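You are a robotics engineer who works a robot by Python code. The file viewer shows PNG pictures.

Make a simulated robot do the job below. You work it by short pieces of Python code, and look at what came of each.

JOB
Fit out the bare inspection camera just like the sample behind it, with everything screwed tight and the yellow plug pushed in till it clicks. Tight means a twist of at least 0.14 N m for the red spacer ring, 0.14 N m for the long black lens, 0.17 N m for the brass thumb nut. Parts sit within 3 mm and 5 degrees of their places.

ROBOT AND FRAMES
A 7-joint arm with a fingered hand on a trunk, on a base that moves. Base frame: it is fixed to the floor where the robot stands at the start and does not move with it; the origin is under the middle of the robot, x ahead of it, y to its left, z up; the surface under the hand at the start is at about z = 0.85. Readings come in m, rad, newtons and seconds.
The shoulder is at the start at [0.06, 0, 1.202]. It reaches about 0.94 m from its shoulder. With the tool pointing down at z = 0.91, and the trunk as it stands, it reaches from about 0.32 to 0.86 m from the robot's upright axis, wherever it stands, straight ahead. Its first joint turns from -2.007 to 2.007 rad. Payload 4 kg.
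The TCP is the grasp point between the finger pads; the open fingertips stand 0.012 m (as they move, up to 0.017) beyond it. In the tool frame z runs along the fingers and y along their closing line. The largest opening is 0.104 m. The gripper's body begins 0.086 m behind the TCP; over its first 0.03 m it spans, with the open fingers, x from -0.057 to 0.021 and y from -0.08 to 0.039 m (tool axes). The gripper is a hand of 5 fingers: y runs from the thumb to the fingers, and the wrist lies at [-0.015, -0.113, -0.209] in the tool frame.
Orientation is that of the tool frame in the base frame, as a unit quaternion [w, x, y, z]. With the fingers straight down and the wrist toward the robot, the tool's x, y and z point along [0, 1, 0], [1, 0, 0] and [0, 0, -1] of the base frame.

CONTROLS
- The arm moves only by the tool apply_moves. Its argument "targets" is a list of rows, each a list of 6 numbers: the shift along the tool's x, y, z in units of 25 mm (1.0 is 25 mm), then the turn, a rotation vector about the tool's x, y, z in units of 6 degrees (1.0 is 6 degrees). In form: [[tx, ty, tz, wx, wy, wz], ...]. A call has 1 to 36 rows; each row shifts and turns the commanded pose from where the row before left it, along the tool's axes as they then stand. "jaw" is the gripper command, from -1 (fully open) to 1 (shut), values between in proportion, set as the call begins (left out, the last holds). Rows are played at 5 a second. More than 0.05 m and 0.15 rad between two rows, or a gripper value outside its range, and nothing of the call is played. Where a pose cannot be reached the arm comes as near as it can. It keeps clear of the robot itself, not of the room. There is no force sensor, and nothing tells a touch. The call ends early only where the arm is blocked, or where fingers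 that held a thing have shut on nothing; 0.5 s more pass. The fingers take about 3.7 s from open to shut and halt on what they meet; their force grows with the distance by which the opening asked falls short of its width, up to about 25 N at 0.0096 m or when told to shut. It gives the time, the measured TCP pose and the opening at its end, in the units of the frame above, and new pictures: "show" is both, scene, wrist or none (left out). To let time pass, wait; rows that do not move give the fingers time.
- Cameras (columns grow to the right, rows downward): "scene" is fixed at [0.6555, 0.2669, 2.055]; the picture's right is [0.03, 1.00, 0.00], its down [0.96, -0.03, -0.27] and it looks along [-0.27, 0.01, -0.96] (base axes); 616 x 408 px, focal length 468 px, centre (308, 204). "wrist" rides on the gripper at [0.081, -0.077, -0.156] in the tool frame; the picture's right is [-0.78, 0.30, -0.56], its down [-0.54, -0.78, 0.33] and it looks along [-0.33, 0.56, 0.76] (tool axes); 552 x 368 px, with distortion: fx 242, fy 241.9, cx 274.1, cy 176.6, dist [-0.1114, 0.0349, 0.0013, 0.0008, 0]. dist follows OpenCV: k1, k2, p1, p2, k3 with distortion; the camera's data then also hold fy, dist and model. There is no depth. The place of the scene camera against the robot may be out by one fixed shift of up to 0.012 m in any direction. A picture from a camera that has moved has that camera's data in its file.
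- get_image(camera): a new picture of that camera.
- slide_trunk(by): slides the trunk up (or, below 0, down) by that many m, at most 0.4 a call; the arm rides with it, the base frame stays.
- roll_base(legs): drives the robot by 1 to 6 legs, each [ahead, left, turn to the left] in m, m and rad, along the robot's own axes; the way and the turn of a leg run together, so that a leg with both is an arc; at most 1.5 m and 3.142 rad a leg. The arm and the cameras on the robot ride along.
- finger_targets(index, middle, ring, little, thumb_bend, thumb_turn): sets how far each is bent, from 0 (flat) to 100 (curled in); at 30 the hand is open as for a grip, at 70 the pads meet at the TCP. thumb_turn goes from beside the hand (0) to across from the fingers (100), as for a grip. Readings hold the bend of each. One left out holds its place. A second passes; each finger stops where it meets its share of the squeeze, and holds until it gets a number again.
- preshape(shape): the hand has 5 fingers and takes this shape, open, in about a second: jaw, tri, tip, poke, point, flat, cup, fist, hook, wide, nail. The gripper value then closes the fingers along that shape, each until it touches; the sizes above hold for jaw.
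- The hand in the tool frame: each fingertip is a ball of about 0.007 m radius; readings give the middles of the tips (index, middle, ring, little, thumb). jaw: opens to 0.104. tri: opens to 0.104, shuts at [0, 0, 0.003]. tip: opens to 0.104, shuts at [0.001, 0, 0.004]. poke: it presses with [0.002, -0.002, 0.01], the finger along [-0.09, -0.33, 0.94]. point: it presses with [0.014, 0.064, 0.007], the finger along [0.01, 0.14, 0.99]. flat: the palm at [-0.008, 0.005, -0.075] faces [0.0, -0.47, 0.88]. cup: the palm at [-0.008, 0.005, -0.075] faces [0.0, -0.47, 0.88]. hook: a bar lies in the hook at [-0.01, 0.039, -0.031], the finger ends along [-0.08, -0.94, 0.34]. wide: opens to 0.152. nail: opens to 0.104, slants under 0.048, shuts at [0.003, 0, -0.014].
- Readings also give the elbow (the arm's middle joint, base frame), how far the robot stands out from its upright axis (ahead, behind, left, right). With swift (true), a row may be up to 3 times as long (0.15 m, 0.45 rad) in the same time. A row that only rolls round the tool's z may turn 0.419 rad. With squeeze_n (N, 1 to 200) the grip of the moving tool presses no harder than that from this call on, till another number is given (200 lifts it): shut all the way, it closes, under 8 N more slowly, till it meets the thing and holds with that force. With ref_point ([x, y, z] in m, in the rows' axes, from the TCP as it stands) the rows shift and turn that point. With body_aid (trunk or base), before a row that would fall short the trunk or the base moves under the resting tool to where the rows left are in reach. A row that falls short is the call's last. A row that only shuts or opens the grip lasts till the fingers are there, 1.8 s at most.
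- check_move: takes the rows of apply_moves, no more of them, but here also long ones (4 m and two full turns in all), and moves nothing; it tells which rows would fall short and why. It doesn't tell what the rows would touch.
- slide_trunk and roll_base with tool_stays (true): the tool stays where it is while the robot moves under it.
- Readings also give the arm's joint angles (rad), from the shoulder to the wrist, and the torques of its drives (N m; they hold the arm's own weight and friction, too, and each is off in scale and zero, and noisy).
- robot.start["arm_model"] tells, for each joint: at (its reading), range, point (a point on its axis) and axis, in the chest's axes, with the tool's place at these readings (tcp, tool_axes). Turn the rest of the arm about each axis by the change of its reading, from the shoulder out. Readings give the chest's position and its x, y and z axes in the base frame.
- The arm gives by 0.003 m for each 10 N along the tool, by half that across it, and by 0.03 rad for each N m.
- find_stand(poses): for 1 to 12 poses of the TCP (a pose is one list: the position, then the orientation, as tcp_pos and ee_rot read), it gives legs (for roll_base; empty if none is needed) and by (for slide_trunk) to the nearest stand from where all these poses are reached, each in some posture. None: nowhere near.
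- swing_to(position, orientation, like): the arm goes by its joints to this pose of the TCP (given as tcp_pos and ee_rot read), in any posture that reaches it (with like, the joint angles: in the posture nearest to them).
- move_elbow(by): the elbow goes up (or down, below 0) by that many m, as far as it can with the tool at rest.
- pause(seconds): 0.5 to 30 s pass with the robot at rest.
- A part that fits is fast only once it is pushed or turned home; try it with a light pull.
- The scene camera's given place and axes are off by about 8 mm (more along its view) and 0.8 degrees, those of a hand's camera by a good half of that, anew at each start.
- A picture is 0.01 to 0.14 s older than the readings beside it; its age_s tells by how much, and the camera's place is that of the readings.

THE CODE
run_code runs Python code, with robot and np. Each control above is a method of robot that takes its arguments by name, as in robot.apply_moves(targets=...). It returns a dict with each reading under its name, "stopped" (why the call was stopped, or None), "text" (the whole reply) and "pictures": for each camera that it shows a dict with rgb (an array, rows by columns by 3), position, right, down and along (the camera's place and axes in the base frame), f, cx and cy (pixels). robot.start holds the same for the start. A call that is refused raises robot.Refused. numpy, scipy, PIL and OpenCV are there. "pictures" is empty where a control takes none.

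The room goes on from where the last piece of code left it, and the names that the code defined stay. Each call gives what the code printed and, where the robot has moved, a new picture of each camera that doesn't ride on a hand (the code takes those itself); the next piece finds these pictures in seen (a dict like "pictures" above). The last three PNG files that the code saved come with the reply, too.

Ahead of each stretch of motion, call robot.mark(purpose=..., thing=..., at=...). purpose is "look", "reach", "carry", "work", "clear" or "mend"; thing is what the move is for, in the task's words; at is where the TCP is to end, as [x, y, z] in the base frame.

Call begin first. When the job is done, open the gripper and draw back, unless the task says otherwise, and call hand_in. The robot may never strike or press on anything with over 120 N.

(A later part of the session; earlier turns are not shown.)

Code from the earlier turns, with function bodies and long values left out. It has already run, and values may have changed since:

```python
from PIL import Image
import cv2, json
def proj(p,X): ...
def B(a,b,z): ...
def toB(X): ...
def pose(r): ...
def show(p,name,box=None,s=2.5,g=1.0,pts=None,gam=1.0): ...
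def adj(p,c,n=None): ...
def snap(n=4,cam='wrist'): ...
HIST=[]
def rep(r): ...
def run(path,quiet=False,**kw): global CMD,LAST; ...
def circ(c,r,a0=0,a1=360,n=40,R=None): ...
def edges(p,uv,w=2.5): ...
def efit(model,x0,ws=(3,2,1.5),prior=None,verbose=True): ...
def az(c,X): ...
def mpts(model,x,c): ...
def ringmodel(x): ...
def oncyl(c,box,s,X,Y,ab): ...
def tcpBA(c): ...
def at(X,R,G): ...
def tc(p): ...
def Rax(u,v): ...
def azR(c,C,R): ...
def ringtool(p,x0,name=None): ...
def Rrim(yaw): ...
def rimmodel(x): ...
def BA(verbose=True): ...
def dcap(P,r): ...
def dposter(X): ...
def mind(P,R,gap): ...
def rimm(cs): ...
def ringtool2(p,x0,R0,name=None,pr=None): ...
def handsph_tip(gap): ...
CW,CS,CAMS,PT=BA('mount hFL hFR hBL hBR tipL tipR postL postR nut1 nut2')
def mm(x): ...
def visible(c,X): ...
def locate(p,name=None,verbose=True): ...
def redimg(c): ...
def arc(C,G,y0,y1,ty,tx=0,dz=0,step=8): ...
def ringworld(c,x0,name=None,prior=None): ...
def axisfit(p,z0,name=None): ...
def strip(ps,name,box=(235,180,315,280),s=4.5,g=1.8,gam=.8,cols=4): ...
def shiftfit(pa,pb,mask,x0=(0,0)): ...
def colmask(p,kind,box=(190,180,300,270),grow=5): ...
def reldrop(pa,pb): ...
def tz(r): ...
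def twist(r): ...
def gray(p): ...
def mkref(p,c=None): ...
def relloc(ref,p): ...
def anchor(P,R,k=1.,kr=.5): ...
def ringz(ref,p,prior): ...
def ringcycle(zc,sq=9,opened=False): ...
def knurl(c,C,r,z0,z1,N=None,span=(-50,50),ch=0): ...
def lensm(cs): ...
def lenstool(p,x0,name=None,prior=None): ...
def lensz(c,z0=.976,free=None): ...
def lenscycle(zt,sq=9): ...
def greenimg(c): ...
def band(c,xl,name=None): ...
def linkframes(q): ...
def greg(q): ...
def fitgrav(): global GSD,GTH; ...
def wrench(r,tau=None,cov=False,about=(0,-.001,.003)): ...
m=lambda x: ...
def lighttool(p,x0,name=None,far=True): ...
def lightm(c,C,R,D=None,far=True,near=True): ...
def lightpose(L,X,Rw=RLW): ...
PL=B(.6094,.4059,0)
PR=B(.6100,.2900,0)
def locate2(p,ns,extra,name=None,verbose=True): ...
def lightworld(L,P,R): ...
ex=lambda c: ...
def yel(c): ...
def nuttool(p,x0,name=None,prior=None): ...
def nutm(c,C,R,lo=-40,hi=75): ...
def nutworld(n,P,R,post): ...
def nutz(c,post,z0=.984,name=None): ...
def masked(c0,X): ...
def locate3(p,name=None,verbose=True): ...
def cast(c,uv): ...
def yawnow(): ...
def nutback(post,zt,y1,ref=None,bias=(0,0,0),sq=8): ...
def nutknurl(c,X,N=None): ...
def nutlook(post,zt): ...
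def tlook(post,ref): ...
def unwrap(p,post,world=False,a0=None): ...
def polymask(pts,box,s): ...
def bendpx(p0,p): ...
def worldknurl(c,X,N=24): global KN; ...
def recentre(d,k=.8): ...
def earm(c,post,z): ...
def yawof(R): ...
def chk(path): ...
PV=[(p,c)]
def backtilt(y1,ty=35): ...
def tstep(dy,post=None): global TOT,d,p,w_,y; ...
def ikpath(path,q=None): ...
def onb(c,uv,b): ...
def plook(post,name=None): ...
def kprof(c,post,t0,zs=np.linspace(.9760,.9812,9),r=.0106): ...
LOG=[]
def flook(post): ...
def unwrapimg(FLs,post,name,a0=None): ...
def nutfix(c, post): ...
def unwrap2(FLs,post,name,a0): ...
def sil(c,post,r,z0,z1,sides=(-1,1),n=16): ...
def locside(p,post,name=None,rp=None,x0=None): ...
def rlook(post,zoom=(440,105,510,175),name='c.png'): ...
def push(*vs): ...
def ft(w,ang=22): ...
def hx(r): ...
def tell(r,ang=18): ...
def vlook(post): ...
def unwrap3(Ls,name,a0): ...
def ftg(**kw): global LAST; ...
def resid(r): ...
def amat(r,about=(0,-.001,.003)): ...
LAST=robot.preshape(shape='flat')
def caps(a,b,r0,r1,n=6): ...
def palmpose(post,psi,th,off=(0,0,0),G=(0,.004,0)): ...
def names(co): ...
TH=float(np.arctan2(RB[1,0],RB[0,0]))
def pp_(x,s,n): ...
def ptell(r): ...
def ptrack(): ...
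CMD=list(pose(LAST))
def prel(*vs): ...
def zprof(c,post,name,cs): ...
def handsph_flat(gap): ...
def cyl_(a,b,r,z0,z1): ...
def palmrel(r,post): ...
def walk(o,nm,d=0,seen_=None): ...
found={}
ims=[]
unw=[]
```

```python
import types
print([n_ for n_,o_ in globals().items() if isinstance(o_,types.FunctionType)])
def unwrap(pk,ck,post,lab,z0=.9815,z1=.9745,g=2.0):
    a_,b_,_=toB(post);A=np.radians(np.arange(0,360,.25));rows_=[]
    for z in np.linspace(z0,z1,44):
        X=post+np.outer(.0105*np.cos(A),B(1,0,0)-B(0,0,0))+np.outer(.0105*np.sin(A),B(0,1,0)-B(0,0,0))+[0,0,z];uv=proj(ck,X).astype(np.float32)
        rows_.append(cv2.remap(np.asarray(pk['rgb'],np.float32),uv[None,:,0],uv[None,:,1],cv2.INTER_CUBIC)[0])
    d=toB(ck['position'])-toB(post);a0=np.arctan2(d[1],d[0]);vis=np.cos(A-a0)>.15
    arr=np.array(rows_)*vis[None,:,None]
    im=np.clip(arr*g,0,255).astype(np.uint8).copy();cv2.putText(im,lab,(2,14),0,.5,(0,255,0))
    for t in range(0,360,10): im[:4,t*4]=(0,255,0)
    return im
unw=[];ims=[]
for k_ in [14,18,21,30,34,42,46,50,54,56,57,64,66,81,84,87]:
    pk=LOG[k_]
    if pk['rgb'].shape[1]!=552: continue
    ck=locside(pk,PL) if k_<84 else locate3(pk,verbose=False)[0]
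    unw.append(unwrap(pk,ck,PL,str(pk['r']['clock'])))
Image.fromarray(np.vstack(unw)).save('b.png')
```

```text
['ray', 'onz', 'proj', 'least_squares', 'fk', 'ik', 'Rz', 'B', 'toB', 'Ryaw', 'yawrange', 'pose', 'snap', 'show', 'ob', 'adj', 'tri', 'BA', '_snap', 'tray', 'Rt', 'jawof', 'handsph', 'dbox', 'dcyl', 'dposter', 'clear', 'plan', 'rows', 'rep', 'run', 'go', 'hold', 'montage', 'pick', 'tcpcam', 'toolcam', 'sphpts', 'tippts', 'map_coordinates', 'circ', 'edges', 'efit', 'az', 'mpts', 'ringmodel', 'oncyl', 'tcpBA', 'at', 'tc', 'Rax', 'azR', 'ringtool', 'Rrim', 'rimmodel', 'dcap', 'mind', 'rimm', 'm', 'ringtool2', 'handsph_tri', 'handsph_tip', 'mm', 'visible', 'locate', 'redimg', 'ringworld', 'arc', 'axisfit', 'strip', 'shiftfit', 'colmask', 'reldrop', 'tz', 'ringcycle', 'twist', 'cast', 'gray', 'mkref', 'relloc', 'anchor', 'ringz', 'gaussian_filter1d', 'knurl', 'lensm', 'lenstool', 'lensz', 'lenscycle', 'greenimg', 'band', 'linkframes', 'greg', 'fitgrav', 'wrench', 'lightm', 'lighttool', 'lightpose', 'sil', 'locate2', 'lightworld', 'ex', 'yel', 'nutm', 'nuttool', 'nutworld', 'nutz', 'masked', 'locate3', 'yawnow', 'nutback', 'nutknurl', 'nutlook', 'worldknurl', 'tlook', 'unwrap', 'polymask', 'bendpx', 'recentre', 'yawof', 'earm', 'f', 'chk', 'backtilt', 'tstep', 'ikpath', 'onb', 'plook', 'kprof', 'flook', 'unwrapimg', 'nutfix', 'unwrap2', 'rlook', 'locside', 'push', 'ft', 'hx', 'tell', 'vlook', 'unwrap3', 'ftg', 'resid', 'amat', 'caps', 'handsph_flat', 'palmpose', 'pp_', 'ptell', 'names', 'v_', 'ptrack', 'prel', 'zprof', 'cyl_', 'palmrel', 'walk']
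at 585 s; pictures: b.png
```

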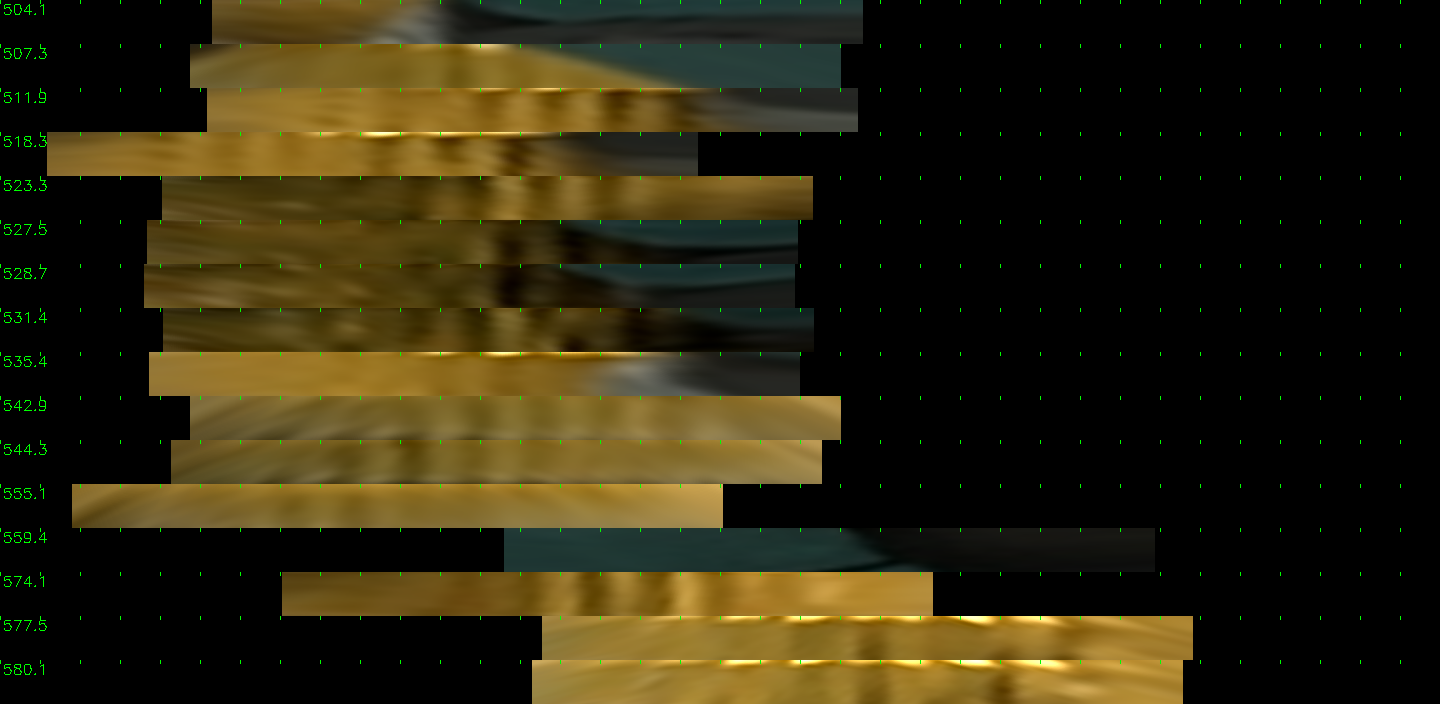

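```python
r=run([pp_(-4.5,-21.7,30)],quiet=True);o,w=ptell(LAST);mv=ptrack();print('ratio',round(np.hypot(*w[:2])/w[2],3),'tcp err',np.linalg.norm(pose(LAST)[0]-CMD[0]).round(4))
if not r['stopped']:
    path=[pp_(-4.5,-15,27),pp_(-4.5,-9,19),pp_(-4.5,-6,9),pp_(-4,-4.5,0),pp_(1,-4.5,-8),pp_(7,-7,-20),pp_(14,-14,-32),pp_(18,-20,-38)]
    robot.mark(purpose='clear',thing='right brass thumb nut',at=[float(x) for x in path[-1][0]])
    r=run(path);ptell(LAST)
    p=snap(4);c,Pv,Rv=locate3(p);PV.append((p,c));show(p,'w.png',s=2,g=1.3)
```

```text
584.9 palm [-4.9 -5.9  1.9] rot [ 3.1 -1.8 -0.3] F(side,drag,normal) [ -2.6 -23.4  41.1] M [ 0.08 -0.19  0.02] res [ 0.1 -1.2  0.2  0.1  0.   0.4 -0. ] tau [-3.4, 5.45, 0.1] None
    true travel [ 0.67 -7.56  1.73] 0.15
ratio 0.573 tcp err 0.0275
t 587.0 stop None tcpB [0.6398 0.3389 0.9791] err mm [ 0.9 -0.2  1. ] rot deg [-0.15  0.07 -0.16] gap 0.0961
   tips [[0.0118, 0.096, -0.0254], [-0.0112, 0.1057, -0.0189], [0.04, 0.0554, -0.0478]] q [-0.044, 0.944, 0.082, 1.941, -0.031, -0.983, 0.682] tau [-0.52, -16.22, 1.51, -3.33, -0.06, -1.42, -0.08] cz 1.2041
587.0 palm [ 18.9 -19.3 -38.9] rot [-0.  -0.1  0.2] F(side,drag,normal) [ 1.  -2.  -1.3] M [-0.02 -0.07  0.05] res [ 0.2 -0.2  0.2 -0.   0.   0.  -0. ] tau [-0.06, -1.42, -0.08] None
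   off cmd mm [ 0.2 -1.   1.1] [-0.13 -0.02 -0.39]
at 587 s; pictures: scene, w.png
```

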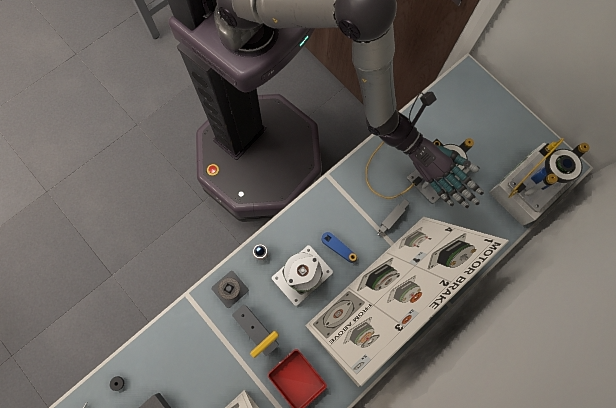

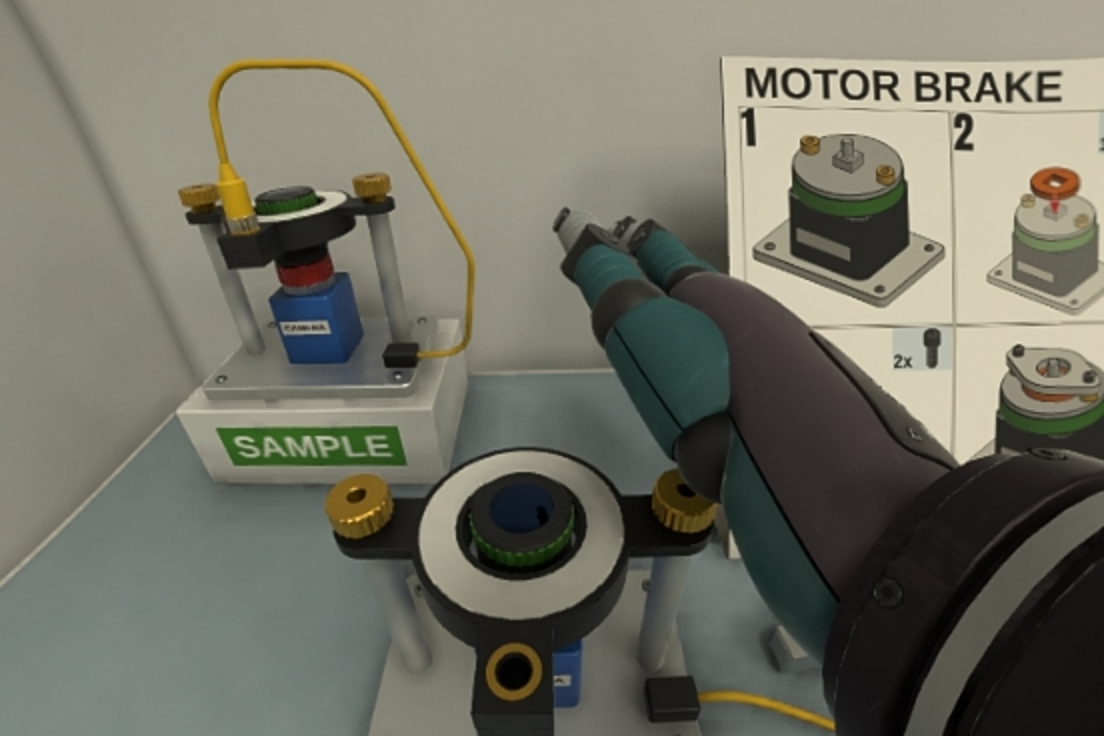

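```python
unw=[]
for k_,(pk,ck) in enumerate(PV):
    print(k_,pk['r']['clock'],toB(ck['position']).round(3),proj(ck,np.array([PR+[0,0,.98],B(.438,.37,.857),B(.557,.3476,.9695)])).round(0).tolist())
    if k_>=5: unw.append(unwrap(pk,ck,PR,str(pk['r']['clock'])))
Image.fromarray(np.vstack(unw)).save('b.png')
ims=[]
for k_,(pk,ck) in enumerate(PV):
    u,v=proj(ck,np.array([B(.438,.37,.857)]))[0];d=np.linalg.norm(ck['position']-B(.438,.37,.857))
    if 10<u<540 and 10<v<360 and (B(.438,.37,.857)-ck['position'])@ck['along']>0:
        h=int(.04/d*242);im=show(pk,None,(u-h,v-h,u+h,v+h),200/h,g=1.5);im=cv2.resize(im,(400,400));cv2.putText(im,str(k_),(2,14),0,.5,(0,255,0));ims.append(im)
print(len(ims))
while len(ims)%3: ims.append(ims[0]*0)
Image.fromarray(np.vstack([np.hstack(ims[i:i+3]) for i in range(0,len(ims),3)])).save('a.png')
show(p,'w.png',(70,20,250,200),6,g=1.3)
```

```text
0 380.7 [0.638 0.295 1.17 ] [[104.0, 232.0], [180.0, 123.0], [185.0, 170.0]]
1 381.6 [0.637 0.296 1.154] [[102.0, 230.0], [182.0, 118.0], [189.0, 165.0]]
2 382.6 [0.636 0.295 1.148] [[103.0, 230.0], [184.0, 116.0], [192.0, 163.0]]
3 383.5 [0.637 0.295 1.144] [[102.0, 228.0], [184.0, 114.0], [193.0, 161.0]]
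4 388.7 [0.66  0.51  1.142] [[328.0, 151.0], [316.0, 308.0], [330.0, 222.0]]
5 426.0 [0.724 0.414 1.142] [[237.0, 97.0], [308.0, 192.0], [292.0, 156.0]]
6 444.9 [0.508 0.259 1.063] [[163.0, 361.0], [70.0, 20.0], [201.0, 194.0]]
7 463.9 [0.448 0.329 1.067] [[211.0, 392.0], [-114.0, 77.0], [190.0, 265.0]]
8 474.9 [0.467 0.547 0.971] [[245.0, 290.0], [-593.0, 794.0], [228.0, 310.0]]
9 542.9 [0.539 0.494 1.156] [[353.0, 265.0], [187.0, 415.0], [296.0, 306.0]]
10 577.5 [0.515 0.336 1.077] [[364.0, 231.0], [-1125.0, 11794.0], [254.0, 346.0]]
11 587.0 [0.495 0.336 1.112] [[342.0, 247.0], [88.0, 1786.0], [257.0, 335.0]]
7
at 587 s; pictures: b.png, a.png, w.png
```

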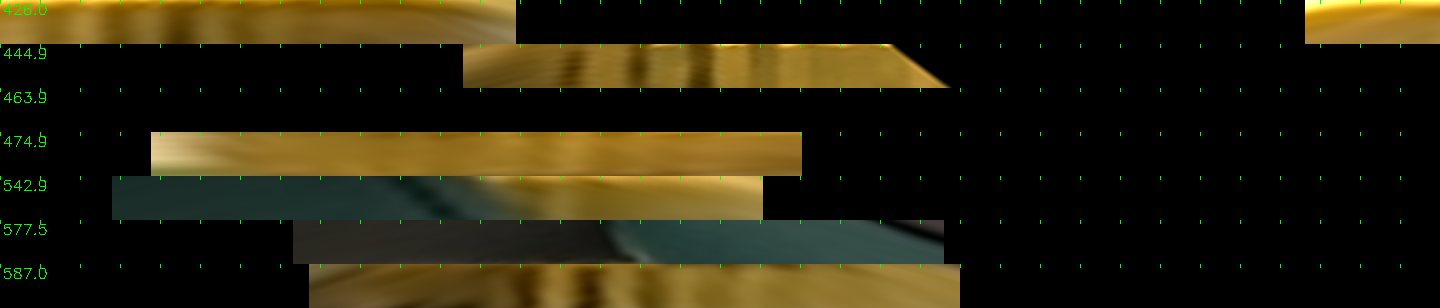

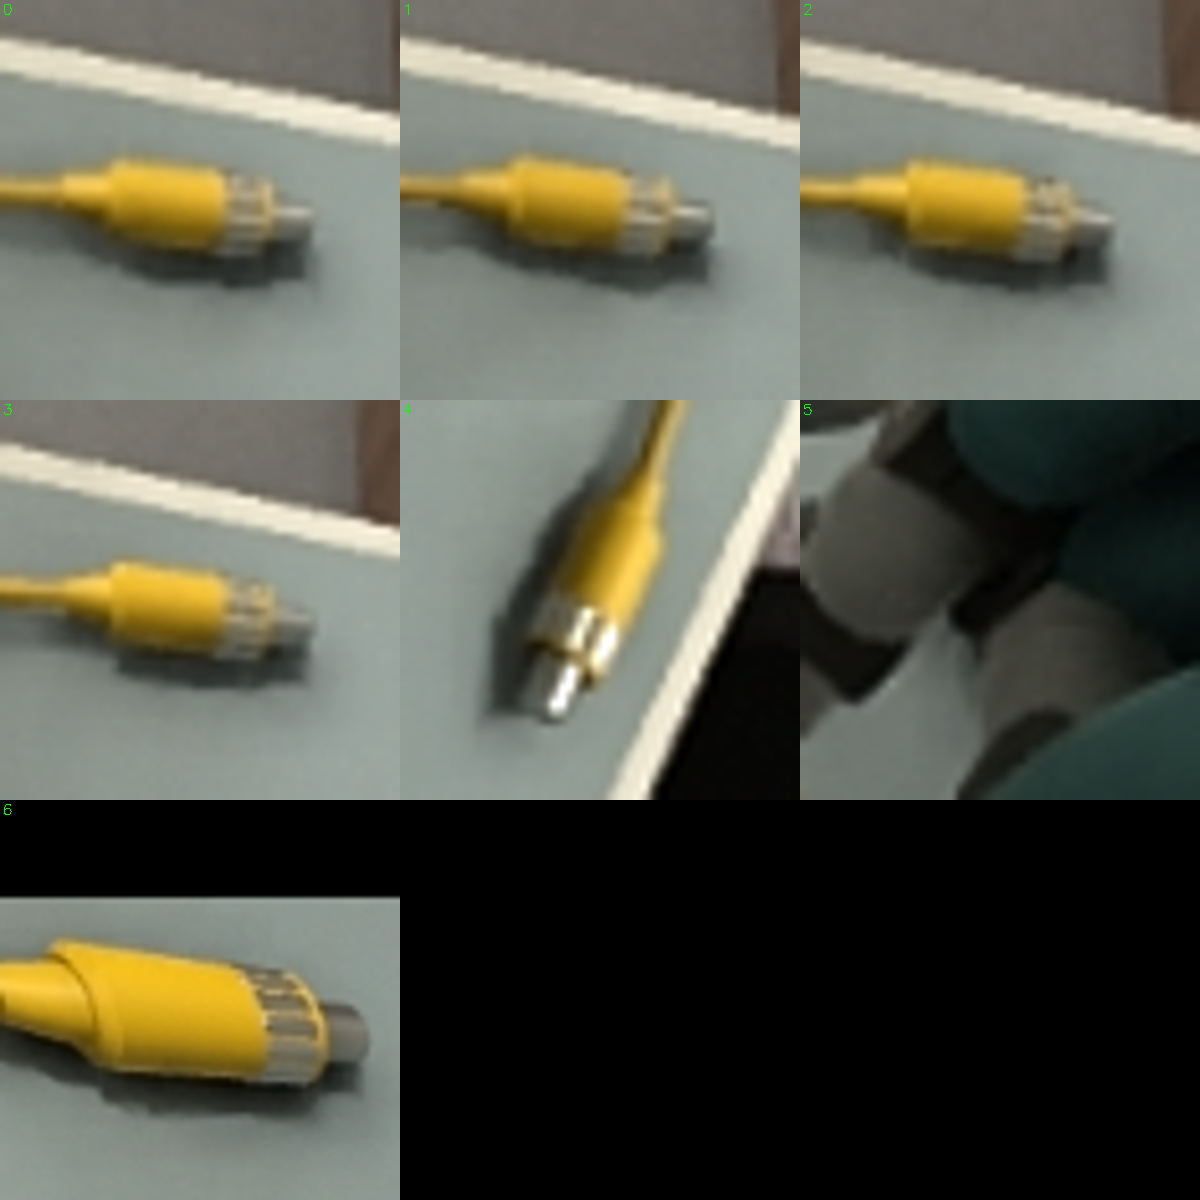

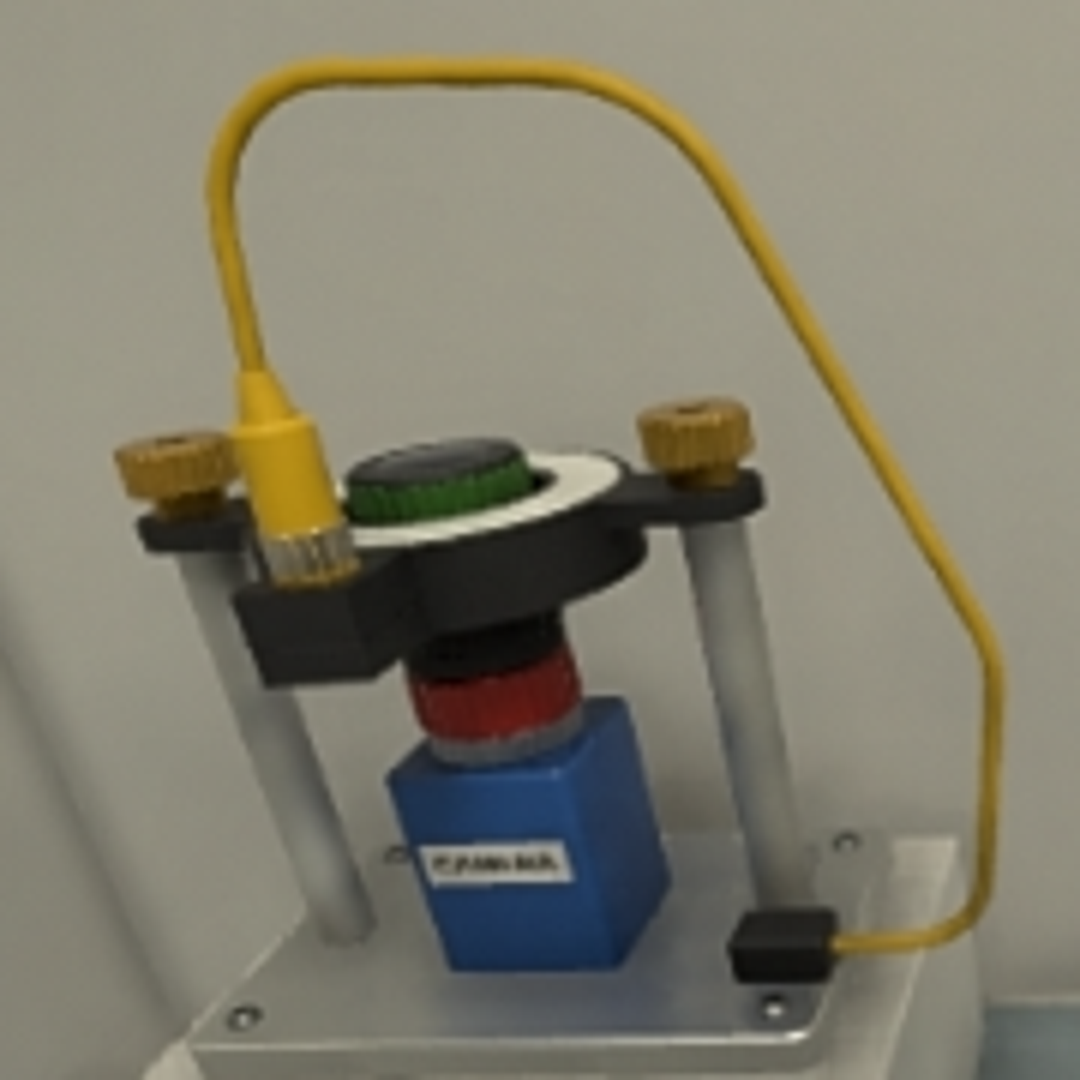

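```python
def unit(v): v=np.array(v,float);return v/np.linalg.norm(v)
def plugsegs(c,O,ax,d):
    # O: front face centre of body, ax: toward tip; d=(rb,Lb,rp,Lp)
    rb,Lb,rp,Lp=d;v=c['position']-O;al=v@ax;e1=unit(v-al*ax);e2=np.cross(ax,e1);S=[]
    ln=lambda r,t0,t1,sg,n: O+sg*r*e2+np.outer(np.linspace(t0,t1,n),ax)
    ar=lambda r,t,a0,a1,n: O+t*ax+r*(np.outer(np.cos(np.radians(np.linspace(a0,a1,n))),e1)+np.outer(np.sin(np.radians(np.linspace(a0,a1,n))),e2))
    for sg in(-1,1): S+=[ln(rb,-Lb+.002,-.009,sg,14),ln(rp,.0045,Lp-.0012,sg,5)]
    S.append(ar(rp-.0002,Lp,-60,60,7) if al<0 else ar(rp-.0002,Lp,120,240,7))
    S.append(ar(rb,-.0078,-55,55,9))
    return S
vs=[0,1,2,3,4,6]
def mplug(x):
    O=B(*x[:3]);ax=unit(B(x[3]*30,1,x[4]*30))
    return [(PV[k][1],s) for k in vs for s in plugsegs(PV[k][1],O,ax,(x[5],.026,x[6],x[7]))]
x0=np.array([.4365,.3845,.8577,-.07/30,0,.007,.004,.008])
def plugims(x):
    ims=[]
    for k_ in vs:
        pk,ck=PV[k_];u,v=proj(ck,np.array([B(.438,.373,.857)]))[0];d=np.linalg.norm(ck['position']-B(.438,.37,.857));h=int(.034/d*242)
        im=show(pk,None,(u-h,v-h,u+h,v+h),200/h,g=1.5,pts=mpts(mplug,x,ck));ims.append(cv2.resize(im,(400,400)))
    return np.vstack([np.hstack(ims[:3]),np.hstack(ims[3:])])
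Image.fromarray(plugims(x0)).save('b.png')
xp=efit(mplug,x0,ws=(2.5,2,1.5,1.2),prior=[.004]*3+[.004,.002,.001,.001,.002])
Image.fromarray(plugims(xp)).save('a.png')
vs2=[0,3,4,5,6,7,9,10,11]
def msock(x): return [(PV[k][1],circ(B(*x[:3]),x[3],az(PV[k][1],B(*x[:3]))+90,az(PV[k][1],B(*x[:3]))+270,14)) for k in vs2]+[(PV[k][1],circ(B(*x[:3]),x[4],n=24)) for k in vs2]
xs=efit(msock,[.557,.3476,.969,.0077,.005],ws=(1.5,1.2,1),prior=[.002]*5)
ims=[]
for k_ in vs2:
    pk,ck=PV[k_];u,v=proj(ck,np.array([B(*xs[:3])]))[0];d=np.linalg.norm(ck['position']-B(*xs[:3]));h=int(.018/d*242)
    ims.append(cv2.resize(show(pk,None,(u-h,v-h,u+h,v+h),160/h,g=2.5,gam=.7,pts=mpts(msock,xs,ck)),(320,320)))
Image.fromarray(np.vstack([np.hstack(ims[i:i+3]) for i in range(0,9,3)])).save('c.png')
```

```text
fit [0.439  0.3898 0.8583 0.0037 0.0102 0.0071 0.0003 0.0008] rms 0.64 266
fit [0.5578 0.3479 0.9679 0.0078 0.0052] rms 0.29 309
at 587 s; pictures: b.png, a.png, c.png
```

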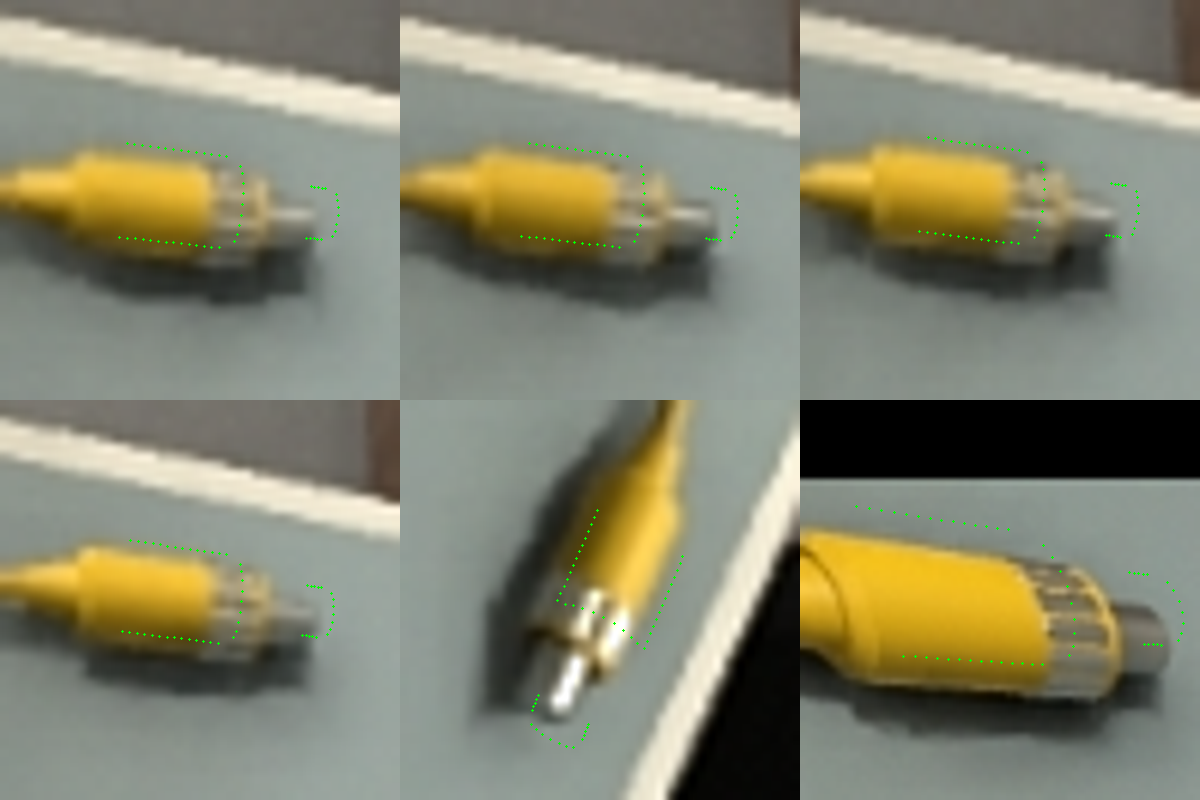

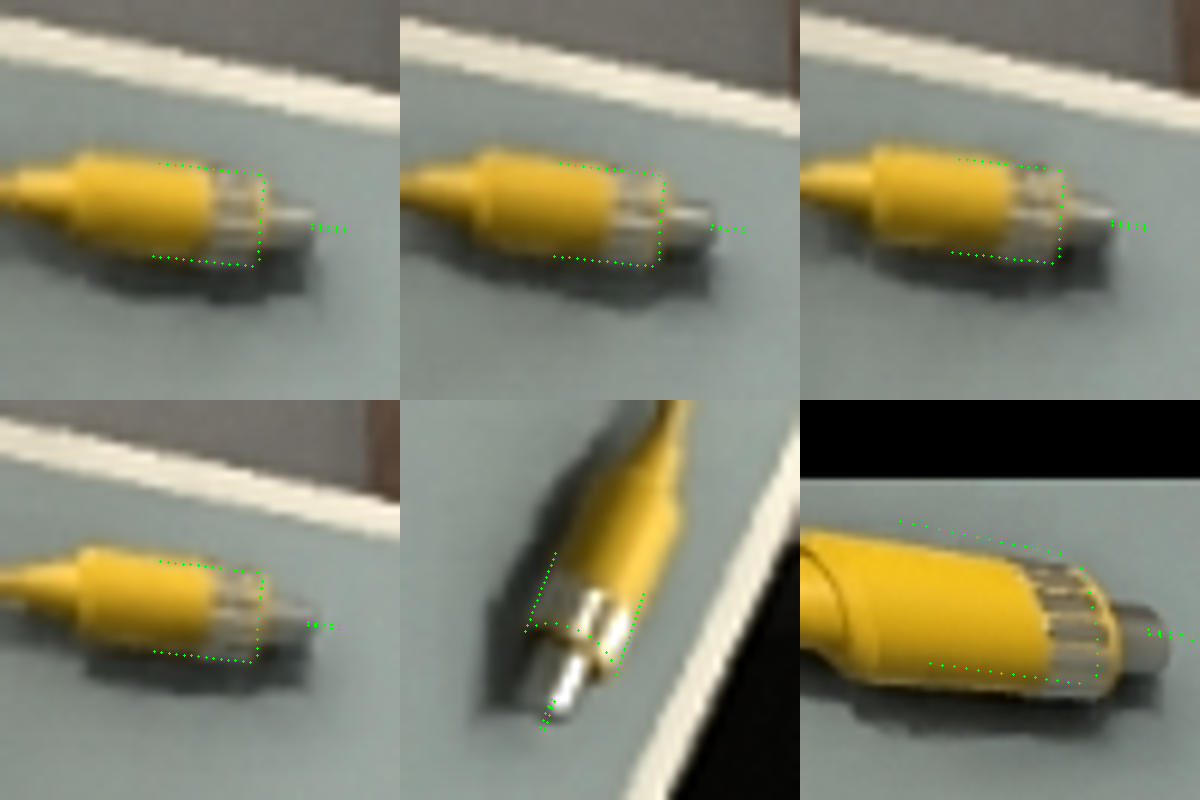

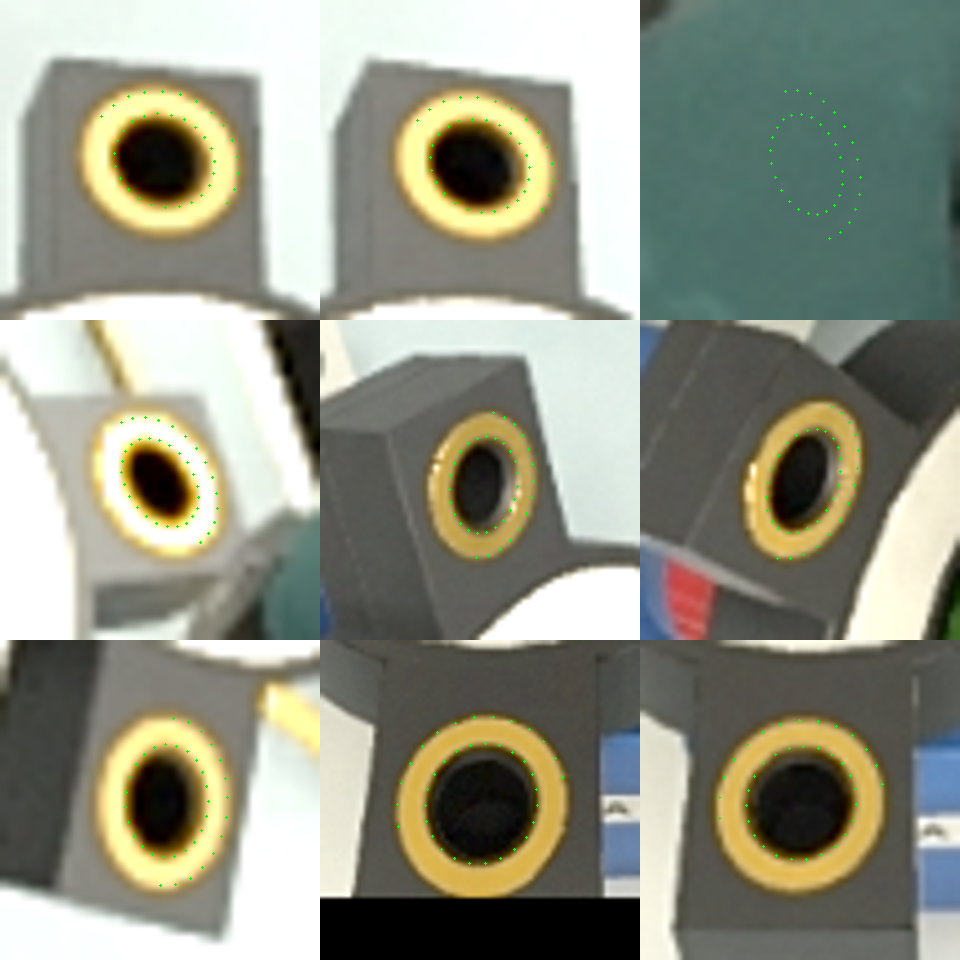

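```python
SOCK=B(.5578,.3479,.968)
x0=np.array([.4385,.3805,.8573,-.03/30,0,.0074,.004,.008])
xp=efit(mplug,x0,ws=(2,1.5,1.5,1.2),prior=[.002]*3+[.002,.001,.0003,.0003,.0005])
Image.fromarray(plugims(xp)).save('a.png')
ps=snap(4,'scene');cs=adj(ps,CS)
show(ps,'s.png',(350,105,480,215),8,g=1.2,pts=proj(cs,np.array([B(*xp[:3]),B(xp[0],xp[1]-.026,xp[2]),SOCK])))
```

```text
fit [ 0.4392  0.3805  0.8566 -0.0012  0.0008  0.0071  0.0032  0.0093] rms 0.46 268
at 587 s; pictures: a.png, s.png
```

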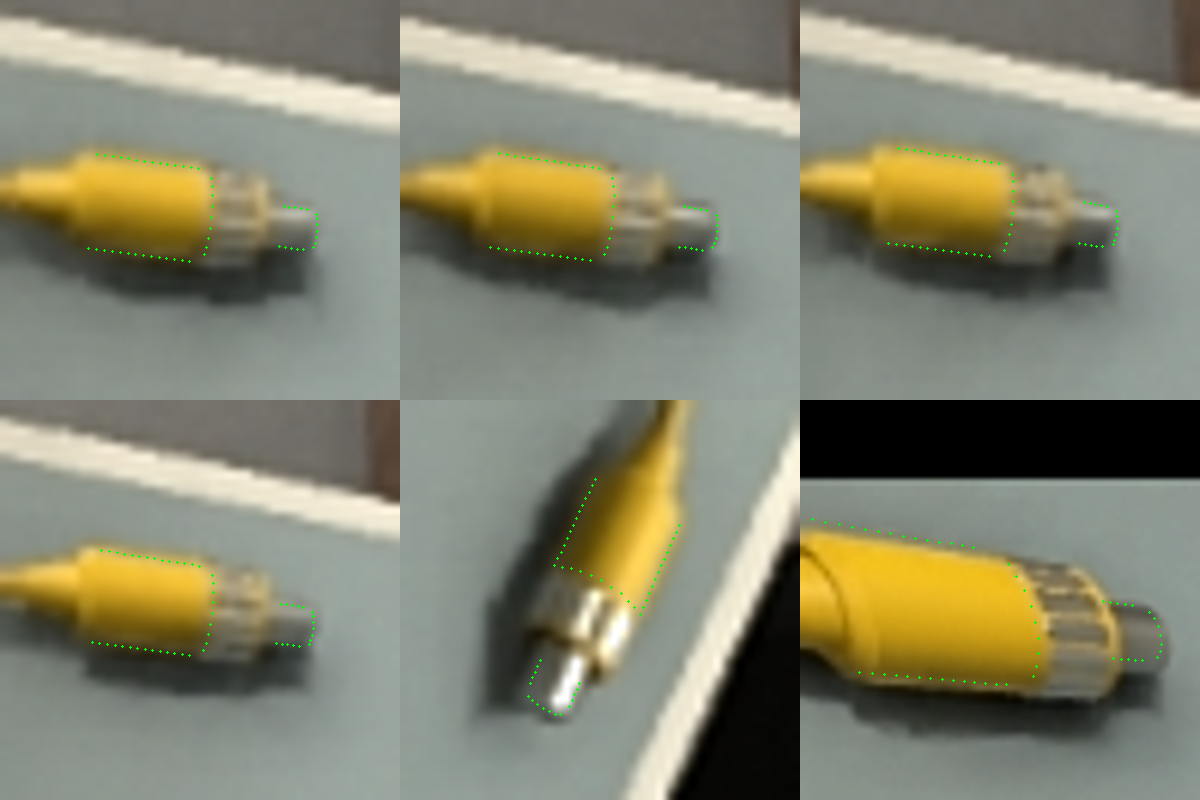

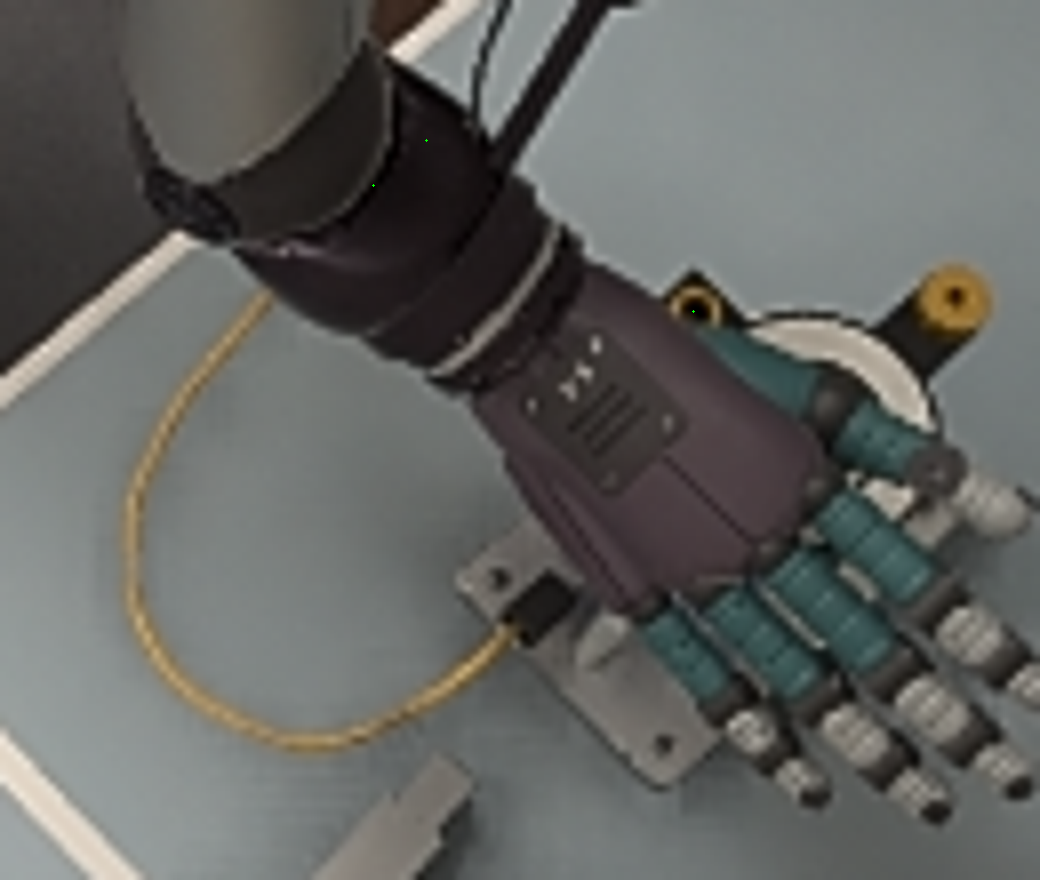

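```python
seen_=set()
for c0_,c1_,r in HIST:
    key=(r.get('shape'),round(r['finger_gap']/.003))
    if key in seen_ and r.get('shape')!='tri': continue
    seen_.add(key);f_=np.array(r['fingertips'])*1000
    print(r['clock'],r.get('shape'),r['finger_gap'],f_[0].round(1),f_[1].round(1),f_[4].round(1),r['bend'],toB(np.array(r['tcp_pos'])).round(3))
print(np.degrees(TH),toB(np.array(LAST['chest position'])))
print([j['range'] for j in robot.start['arm_model']['joints']] if 'joints' in robot.start['arm_model'] else robot.start['arm_model'])
```

```text
5.9 tri 0.0544 [ 9.3 35.1  4.2] [-9.3 35.   2.5] [ -0.5 -35.1   3.4] [49.0, 49.0, 95.0, 96.0, 49.0, 100.0] [0.577 0.443 1.08 ]
7.7 tri 0.0544 [ 9.3 35.1  4.2] [-9.3 35.   2.5] [ -0.5 -35.1   3.4] [49.0, 49.0, 95.0, 96.0, 49.0, 100.0] [0.667 0.495 0.915]
9.2 tri 0.0547 [ 8.4 33.9  4.7] [-9.3 35.   2.5] [ -0.5 -35.1   3.4] [49.0, 49.0, 95.0, 96.0, 49.0, 100.0] [0.677 0.499 0.864]
12.3 tri 0.0282 [ 8.9 19.6  3.9] [-9.3 21.3  2.7] [ -0.4 -23.5   2.6] [60.0, 60.0, 100.0, 100.0, 58.0, 100.0] [0.677 0.5   0.864]
13.4 tri 0.0266 [ 8.9 19.6  3.9] [-8.7 21.3  4.4] [  0.4 -23.    2.9] [60.0, 59.0, 100.0, 100.0, 59.0, 100.0] [0.674 0.497 0.91 ]
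14.6 tri 0.0059 [8.5 8.4 3.7] [-9.1 11.6  3.9] [  0.1 -11.2   2.8] [68.0, 66.0, 95.0, 96.0, 68.0, 100.0] [0.651 0.457 0.996]
18.6 tri 0.059 [ 9.3 36.2  3.2] [-8.7 36.8  3.8] [ -0.8 -38.3   3.5] [47.0, 47.0, 95.0, 96.0, 47.0, 100.0] [0.745 0.3   0.934]
21.3 tip 0.0552 [-0.3 35.   3.6] [ -8.4  -3.7 -47.1] [  0.4 -36.2   2.9] [48.0, 93.0, 95.0, 96.0, 50.0, 100.0] [0.765 0.311 0.907]
24.2 tip 0.0307 [-0.1 21.1  4.8] [ -9.1  -4.  -50.2] [ -0.3 -25.1   2.6] [59.0, 95.0, 97.0, 98.0, 57.0, 100.0] [0.774 0.316 0.869]
29.5 tip 0.0519 [ 0.8 33.4  3.9] [ -8.9  -4.7 -46.8] [  0.  -34.3   3.1] [49.0, 93.0, 95.0, 96.0, 51.0, 100.0] [0.754 0.359 0.87 ]
32.9 tip 0.0276 [ 0.1 19.7  4.5] [ -7.8  -3.1 -52.2] [  0.2 -24.6   3.2] [59.0, 96.0, 98.0, 98.0, 58.0, 100.0] [0.753 0.348 0.864]
49.1 tip 0.0443 [ 0.6 29.4  3.7] [ -8.   -4.3 -47.1] [  0.  -30.1   3. ] [52.0, 93.0, 95.0, 97.0, 52.0, 100.0] [0.612 0.35  0.926]
60.1 tip 0.0432 [ 0.4 28.6  3.4] [ -8.8  -4.2 -46.5] [  0.6 -30.4   3.3] [52.0, 93.0, 95.0, 96.0, 53.0, 100.0] [0.61  0.35  0.927]
134.5 tip 0.0255 [ 0.  20.7  2.9] [ -8.7  -2.  -57.7] [ -4.9 -22.4   1.3] [60.0, 100.0, 100.0, 100.0, 58.0, 100.0] [0.609 0.347 0.925]
136.9 tip 0.0474 [-0.2 29.7  2.4] [ -7.9  -2.9 -46.5] [  0.5 -31.5   2.4] [52.0, 93.0, 96.0, 97.0, 51.0, 100.0] [0.611 0.348 0.926]
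153.6 tip 0.032 [-0.6 19.9  3.1] [ -7.8  -1.6 -56.7] [  0.5 -26.    3.5] [59.0, 100.0, 100.0, 100.0, 57.0, 100.0] [0.609 0.351 0.97 ]
211.1 tip 0.1037 [-0.3 57.7  1.6] [ -8.1  -2.9 -46.8] [  0.3 -60.1   1.5] [30.0, 93.0, 95.0, 96.0, 33.0, 97.0] [ 0.544 -0.444  0.928]
213.7 tri 0.104 [ 7.8 58.9  3.1] [-9.2 59.4  3.7] [ -0.2 -59.1   1.2] [30.0, 30.0, 95.0, 96.0, 33.0, 97.0] [ 0.545 -0.45   0.864]
215.3 tri 0.0794 [ 9.2 43.7  4.1] [-9.1 41.8  3.7] [ -0.4 -50.4   3.7] [41.0, 43.0, 95.0, 96.0, 37.0, 98.0] [ 0.544 -0.449  0.862]
216.5 tri 0.0772 [ 9.3 42.1  4.4] [-9.1 41.8  3.7] [  0.  -48.3   3.7] [43.0, 43.0, 100.0, 100.0, 37.0, 98.0] [ 0.543 -0.45   0.873]
217.9 tri 0.0772 [ 9.3 42.1  4.4] [-9.1 41.8  3.7] [  0.  -48.3   3.7] [43.0, 43.0, 100.0, 100.0, 37.0, 98.0] [ 0.543 -0.45   0.893]
225.4 tri 0.0788 [ 9.3 42.1  4.4] [-9.7 41.3  3.3] [ -0.1 -48.9   4.3] [43.0, 44.0, 100.0, 100.0, 37.0, 98.0] [0.609 0.347 0.997]
226.8 tri 0.0788 [ 9.3 42.1  4.4] [-9.7 41.3  3.3] [ -0.1 -48.9   4.3] [43.0, 44.0, 100.0, 100.0, 37.0, 98.0] [0.612 0.347 0.983]
227.8 tri 0.0788 [ 9.3 42.1  4.4] [-9.7 41.3  3.3] [ -0.1 -48.9   4.3] [43.0, 44.0, 100.0, 100.0, 37.0, 98.0] [0.611 0.345 0.979]
228.6 tri 0.079 [ 9.3 42.1  4.4] [-9.7 41.3  3.3] [ -0.1 -48.9   4.3] [43.0, 44.0, 100.0, 100.0, 37.0, 98.0] [0.611 0.345 0.974]
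229.7 tri 0.079 [ 9.3 42.1  4.4] [-9.7 41.3  3.3] [ -0.1 -48.9   4.3] [43.0, 44.0, 100.0, 100.0, 37.0, 98.0] [0.612 0.345 0.963]
230.4 tri 0.079 [ 9.3 42.1  4.4] [-9.7 41.3  3.3] [ -0.1 -48.9   4.3] [43.0, 44.0, 100.0, 100.0, 37.0, 98.0] [0.612 0.345 0.962]
231.5 tri 0.1029 [ 9.3 55.5  3.3] [-8.9 58.6  4. ] [  0.9 -58.9   2.4] [32.0, 30.0, 97.0, 99.0, 30.0, 97.0] [0.612 0.345 0.962]
234.7 tri 0.1029 [ 9.5 54.6  4.6] [-8.9 58.6  4. ] [  0.9 -58.9   2.4] [33.0, 30.0, 95.0, 96.0, 30.0, 97.0] [0.499 0.518 0.936]
238.2 tip 0.0355 [-0.3 25.1  3.9] [ -8.9  -4.5 -46.9] [ -0.6 -25.6   3.1] [56.0, 93.0, 95.0, 96.0, 56.0, 100.0] [0.499 0.519 0.891]
241.7 tip 0.0169 [ 1.3 14.2  3.9] [ -9.3  -4.4 -52.4] [  0.  -17.5   3.5] [64.0, 97.0, 98.0, 99.0, 63.0, 100.0] [0.502 0.523 0.863]
243.1 tip 0.0153 [ 0.2 14.4  4.1] [ -9.3  -4.4 -52.4] [  0.  -17.5   3.5] [63.0, 97.0, 99.0, 99.0, 63.0, 100.0] [0.501 0.522 0.877]
249.5 tip 0.012 [ 0.2 15.1  5.6] [ -9.3  -4.4 -52.4] [ -0.8 -18.8   3.1] [62.0, 97.0, 99.0, 100.0, 64.0, 100.0] [0.609 0.292 0.995]
320.7 tip 0.021 [ 1.2 14.2  2.7] [ -8.3  -3.4 -47.5] [ -0.8 -17.4   2.1] [65.0, 94.0, 96.0, 97.0, 61.0, 100.0] [0.61  0.292 0.979]
327.0 tip 0.0063 [7.3 1.  2.6] [ -8.6  -1.4 -59.4] [ 5.6 -4.8 -0.1] [72.0, 100.0, 100.0, 100.0, 68.0, 99.0] [0.614 0.298 0.982]
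328.5 tip 0.0 [ 3.8 -0.6  3.3] [ -9.2  -3.7 -51.2] [-3.1 -6.9  3.7] [71.0, 96.0, 97.0, 98.0, 70.0, 100.0] [0.618 0.302 0.982]
520.5 tip 0.0376 [ 1.  25.   2.7] [ -9.4  -3.6 -46.9] [  0.5 -24.    3.9] [56.0, 93.0, 95.0, 96.0, 56.0, 100.0] [0.613 0.406 0.98 ]
542.9 tri 0.0355 [ 9.2 23.6  4.1] [-9.1 23.6  4. ] [  0.3 -24.9   2.8] [57.0, 57.0, 95.0, 96.0, 56.0, 100.0] [0.61  0.405 0.996]
544.3 tri 0.0355 [ 9.2 23.6  4.1] [-9.1 23.6  4. ] [  0.3 -24.9   2.8] [57.0, 57.0, 95.0, 96.0, 56.0, 100.0] [0.61  0.406 0.982]
547.3 tri 0.0124 [ 9.  12.3  4. ] [-8.6 13.   3. ] [ -0.2 -14.6   3.4] [66.0, 66.0, 100.0, 100.0, 63.0, 100.0] [0.61  0.407 0.984]
548.1 tri 0.0123 [ 8.5 10.6  3.8] [-8.6 13.   3. ] [ -1.9 -15.1   2. ] [67.0, 66.0, 100.0, 100.0, 63.0, 100.0] [0.611 0.408 0.984]
549.1 tri 0.0106 [10.8  9.2  3.5] [-7.8 13.6  4.3] [ -1.9 -15.1   2. ] [68.0, 66.0, 100.0, 100.0, 63.0, 100.0] [0.609 0.407 0.984]
549.8 tri 0.01 [11.6  8.9  2.3] [-5.7 13.8  4.1] [ -3.9 -14.7   2.4] [69.0, 65.0, 100.0, 100.0, 63.0, 100.0] [0.609 0.408 0.984]
550.3 tri 0.0105 [12.1  8.5  3.6] [-7.  13.7  2.7] [ -1.5 -13.9   2. ] [69.0, 66.0, 100.0, 100.0, 63.0, 100.0] [0.609 0.407 0.983]
554.2 fingers 0.0002 [ 6.9 17.2  4.1] [-10.   -3.7  -6.7] [4.5 4.1 2.1] [61.0, 76.0, 100.0, 100.0, 70.0, 100.0] [0.61  0.406 1.017]
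559.4 flat 0.0961 [ 11.8  96.  -25.4] [-11.2 105.7 -18.9] [ 40.   55.4 -47.8] [1.0, 0.0, 0.0, 1.0, 70.0, 0.0] [0.637 0.421 0.928]
39.7 [0.0218 0.1401 1.2041]
{'at': [-0.33109, 0.02618, -0.0096, 2.11237, -0.47822, 0.42551, 0.70127], 'range': [[-1.95477, 1.95477], [-0.31416, 2.70526], [-2.56563, 2.56563], [0.03491, 2.6529], [-2.86234, 2.86234], [-2.00713, 2.00713], [-3.00197, 3.00197]], 'point': [[0.0592, -0.001, -0.0998], [0.0591, -0.0011, 0.0002], [0.0616, -0.0003, 0.1051], [0.0675, 0.0016, 0.35], [0.1572, 0.0315, 0.2899], [0.3476, 0.095, 0.1621], [0.3898, 0.095, 0.1063]], 'axis': [[0.0007, 0.0009, -1.0], [-0.325, 0.9457, 0.0006], [0.024, 0.0076, 0.9997], [-0.3159, 0.9488, 0.0004], [0.8004, 0.2667, -0.5369], [-0.5149, 0.7644, -0.3879], [0.6024, 0.0007, -0.7982]], 'slides': [False, False, False, False, False, False, False], 'tcp': [0.4613, 0.1101, -0.047], 'tool_axes': [[0.0, 1.0, 0.0009], [1.0, 0.0, 0.0007], [0.0007, 0.0009, -1.0]]}
at 587 s; pictures: none, as the robot has not moved
```

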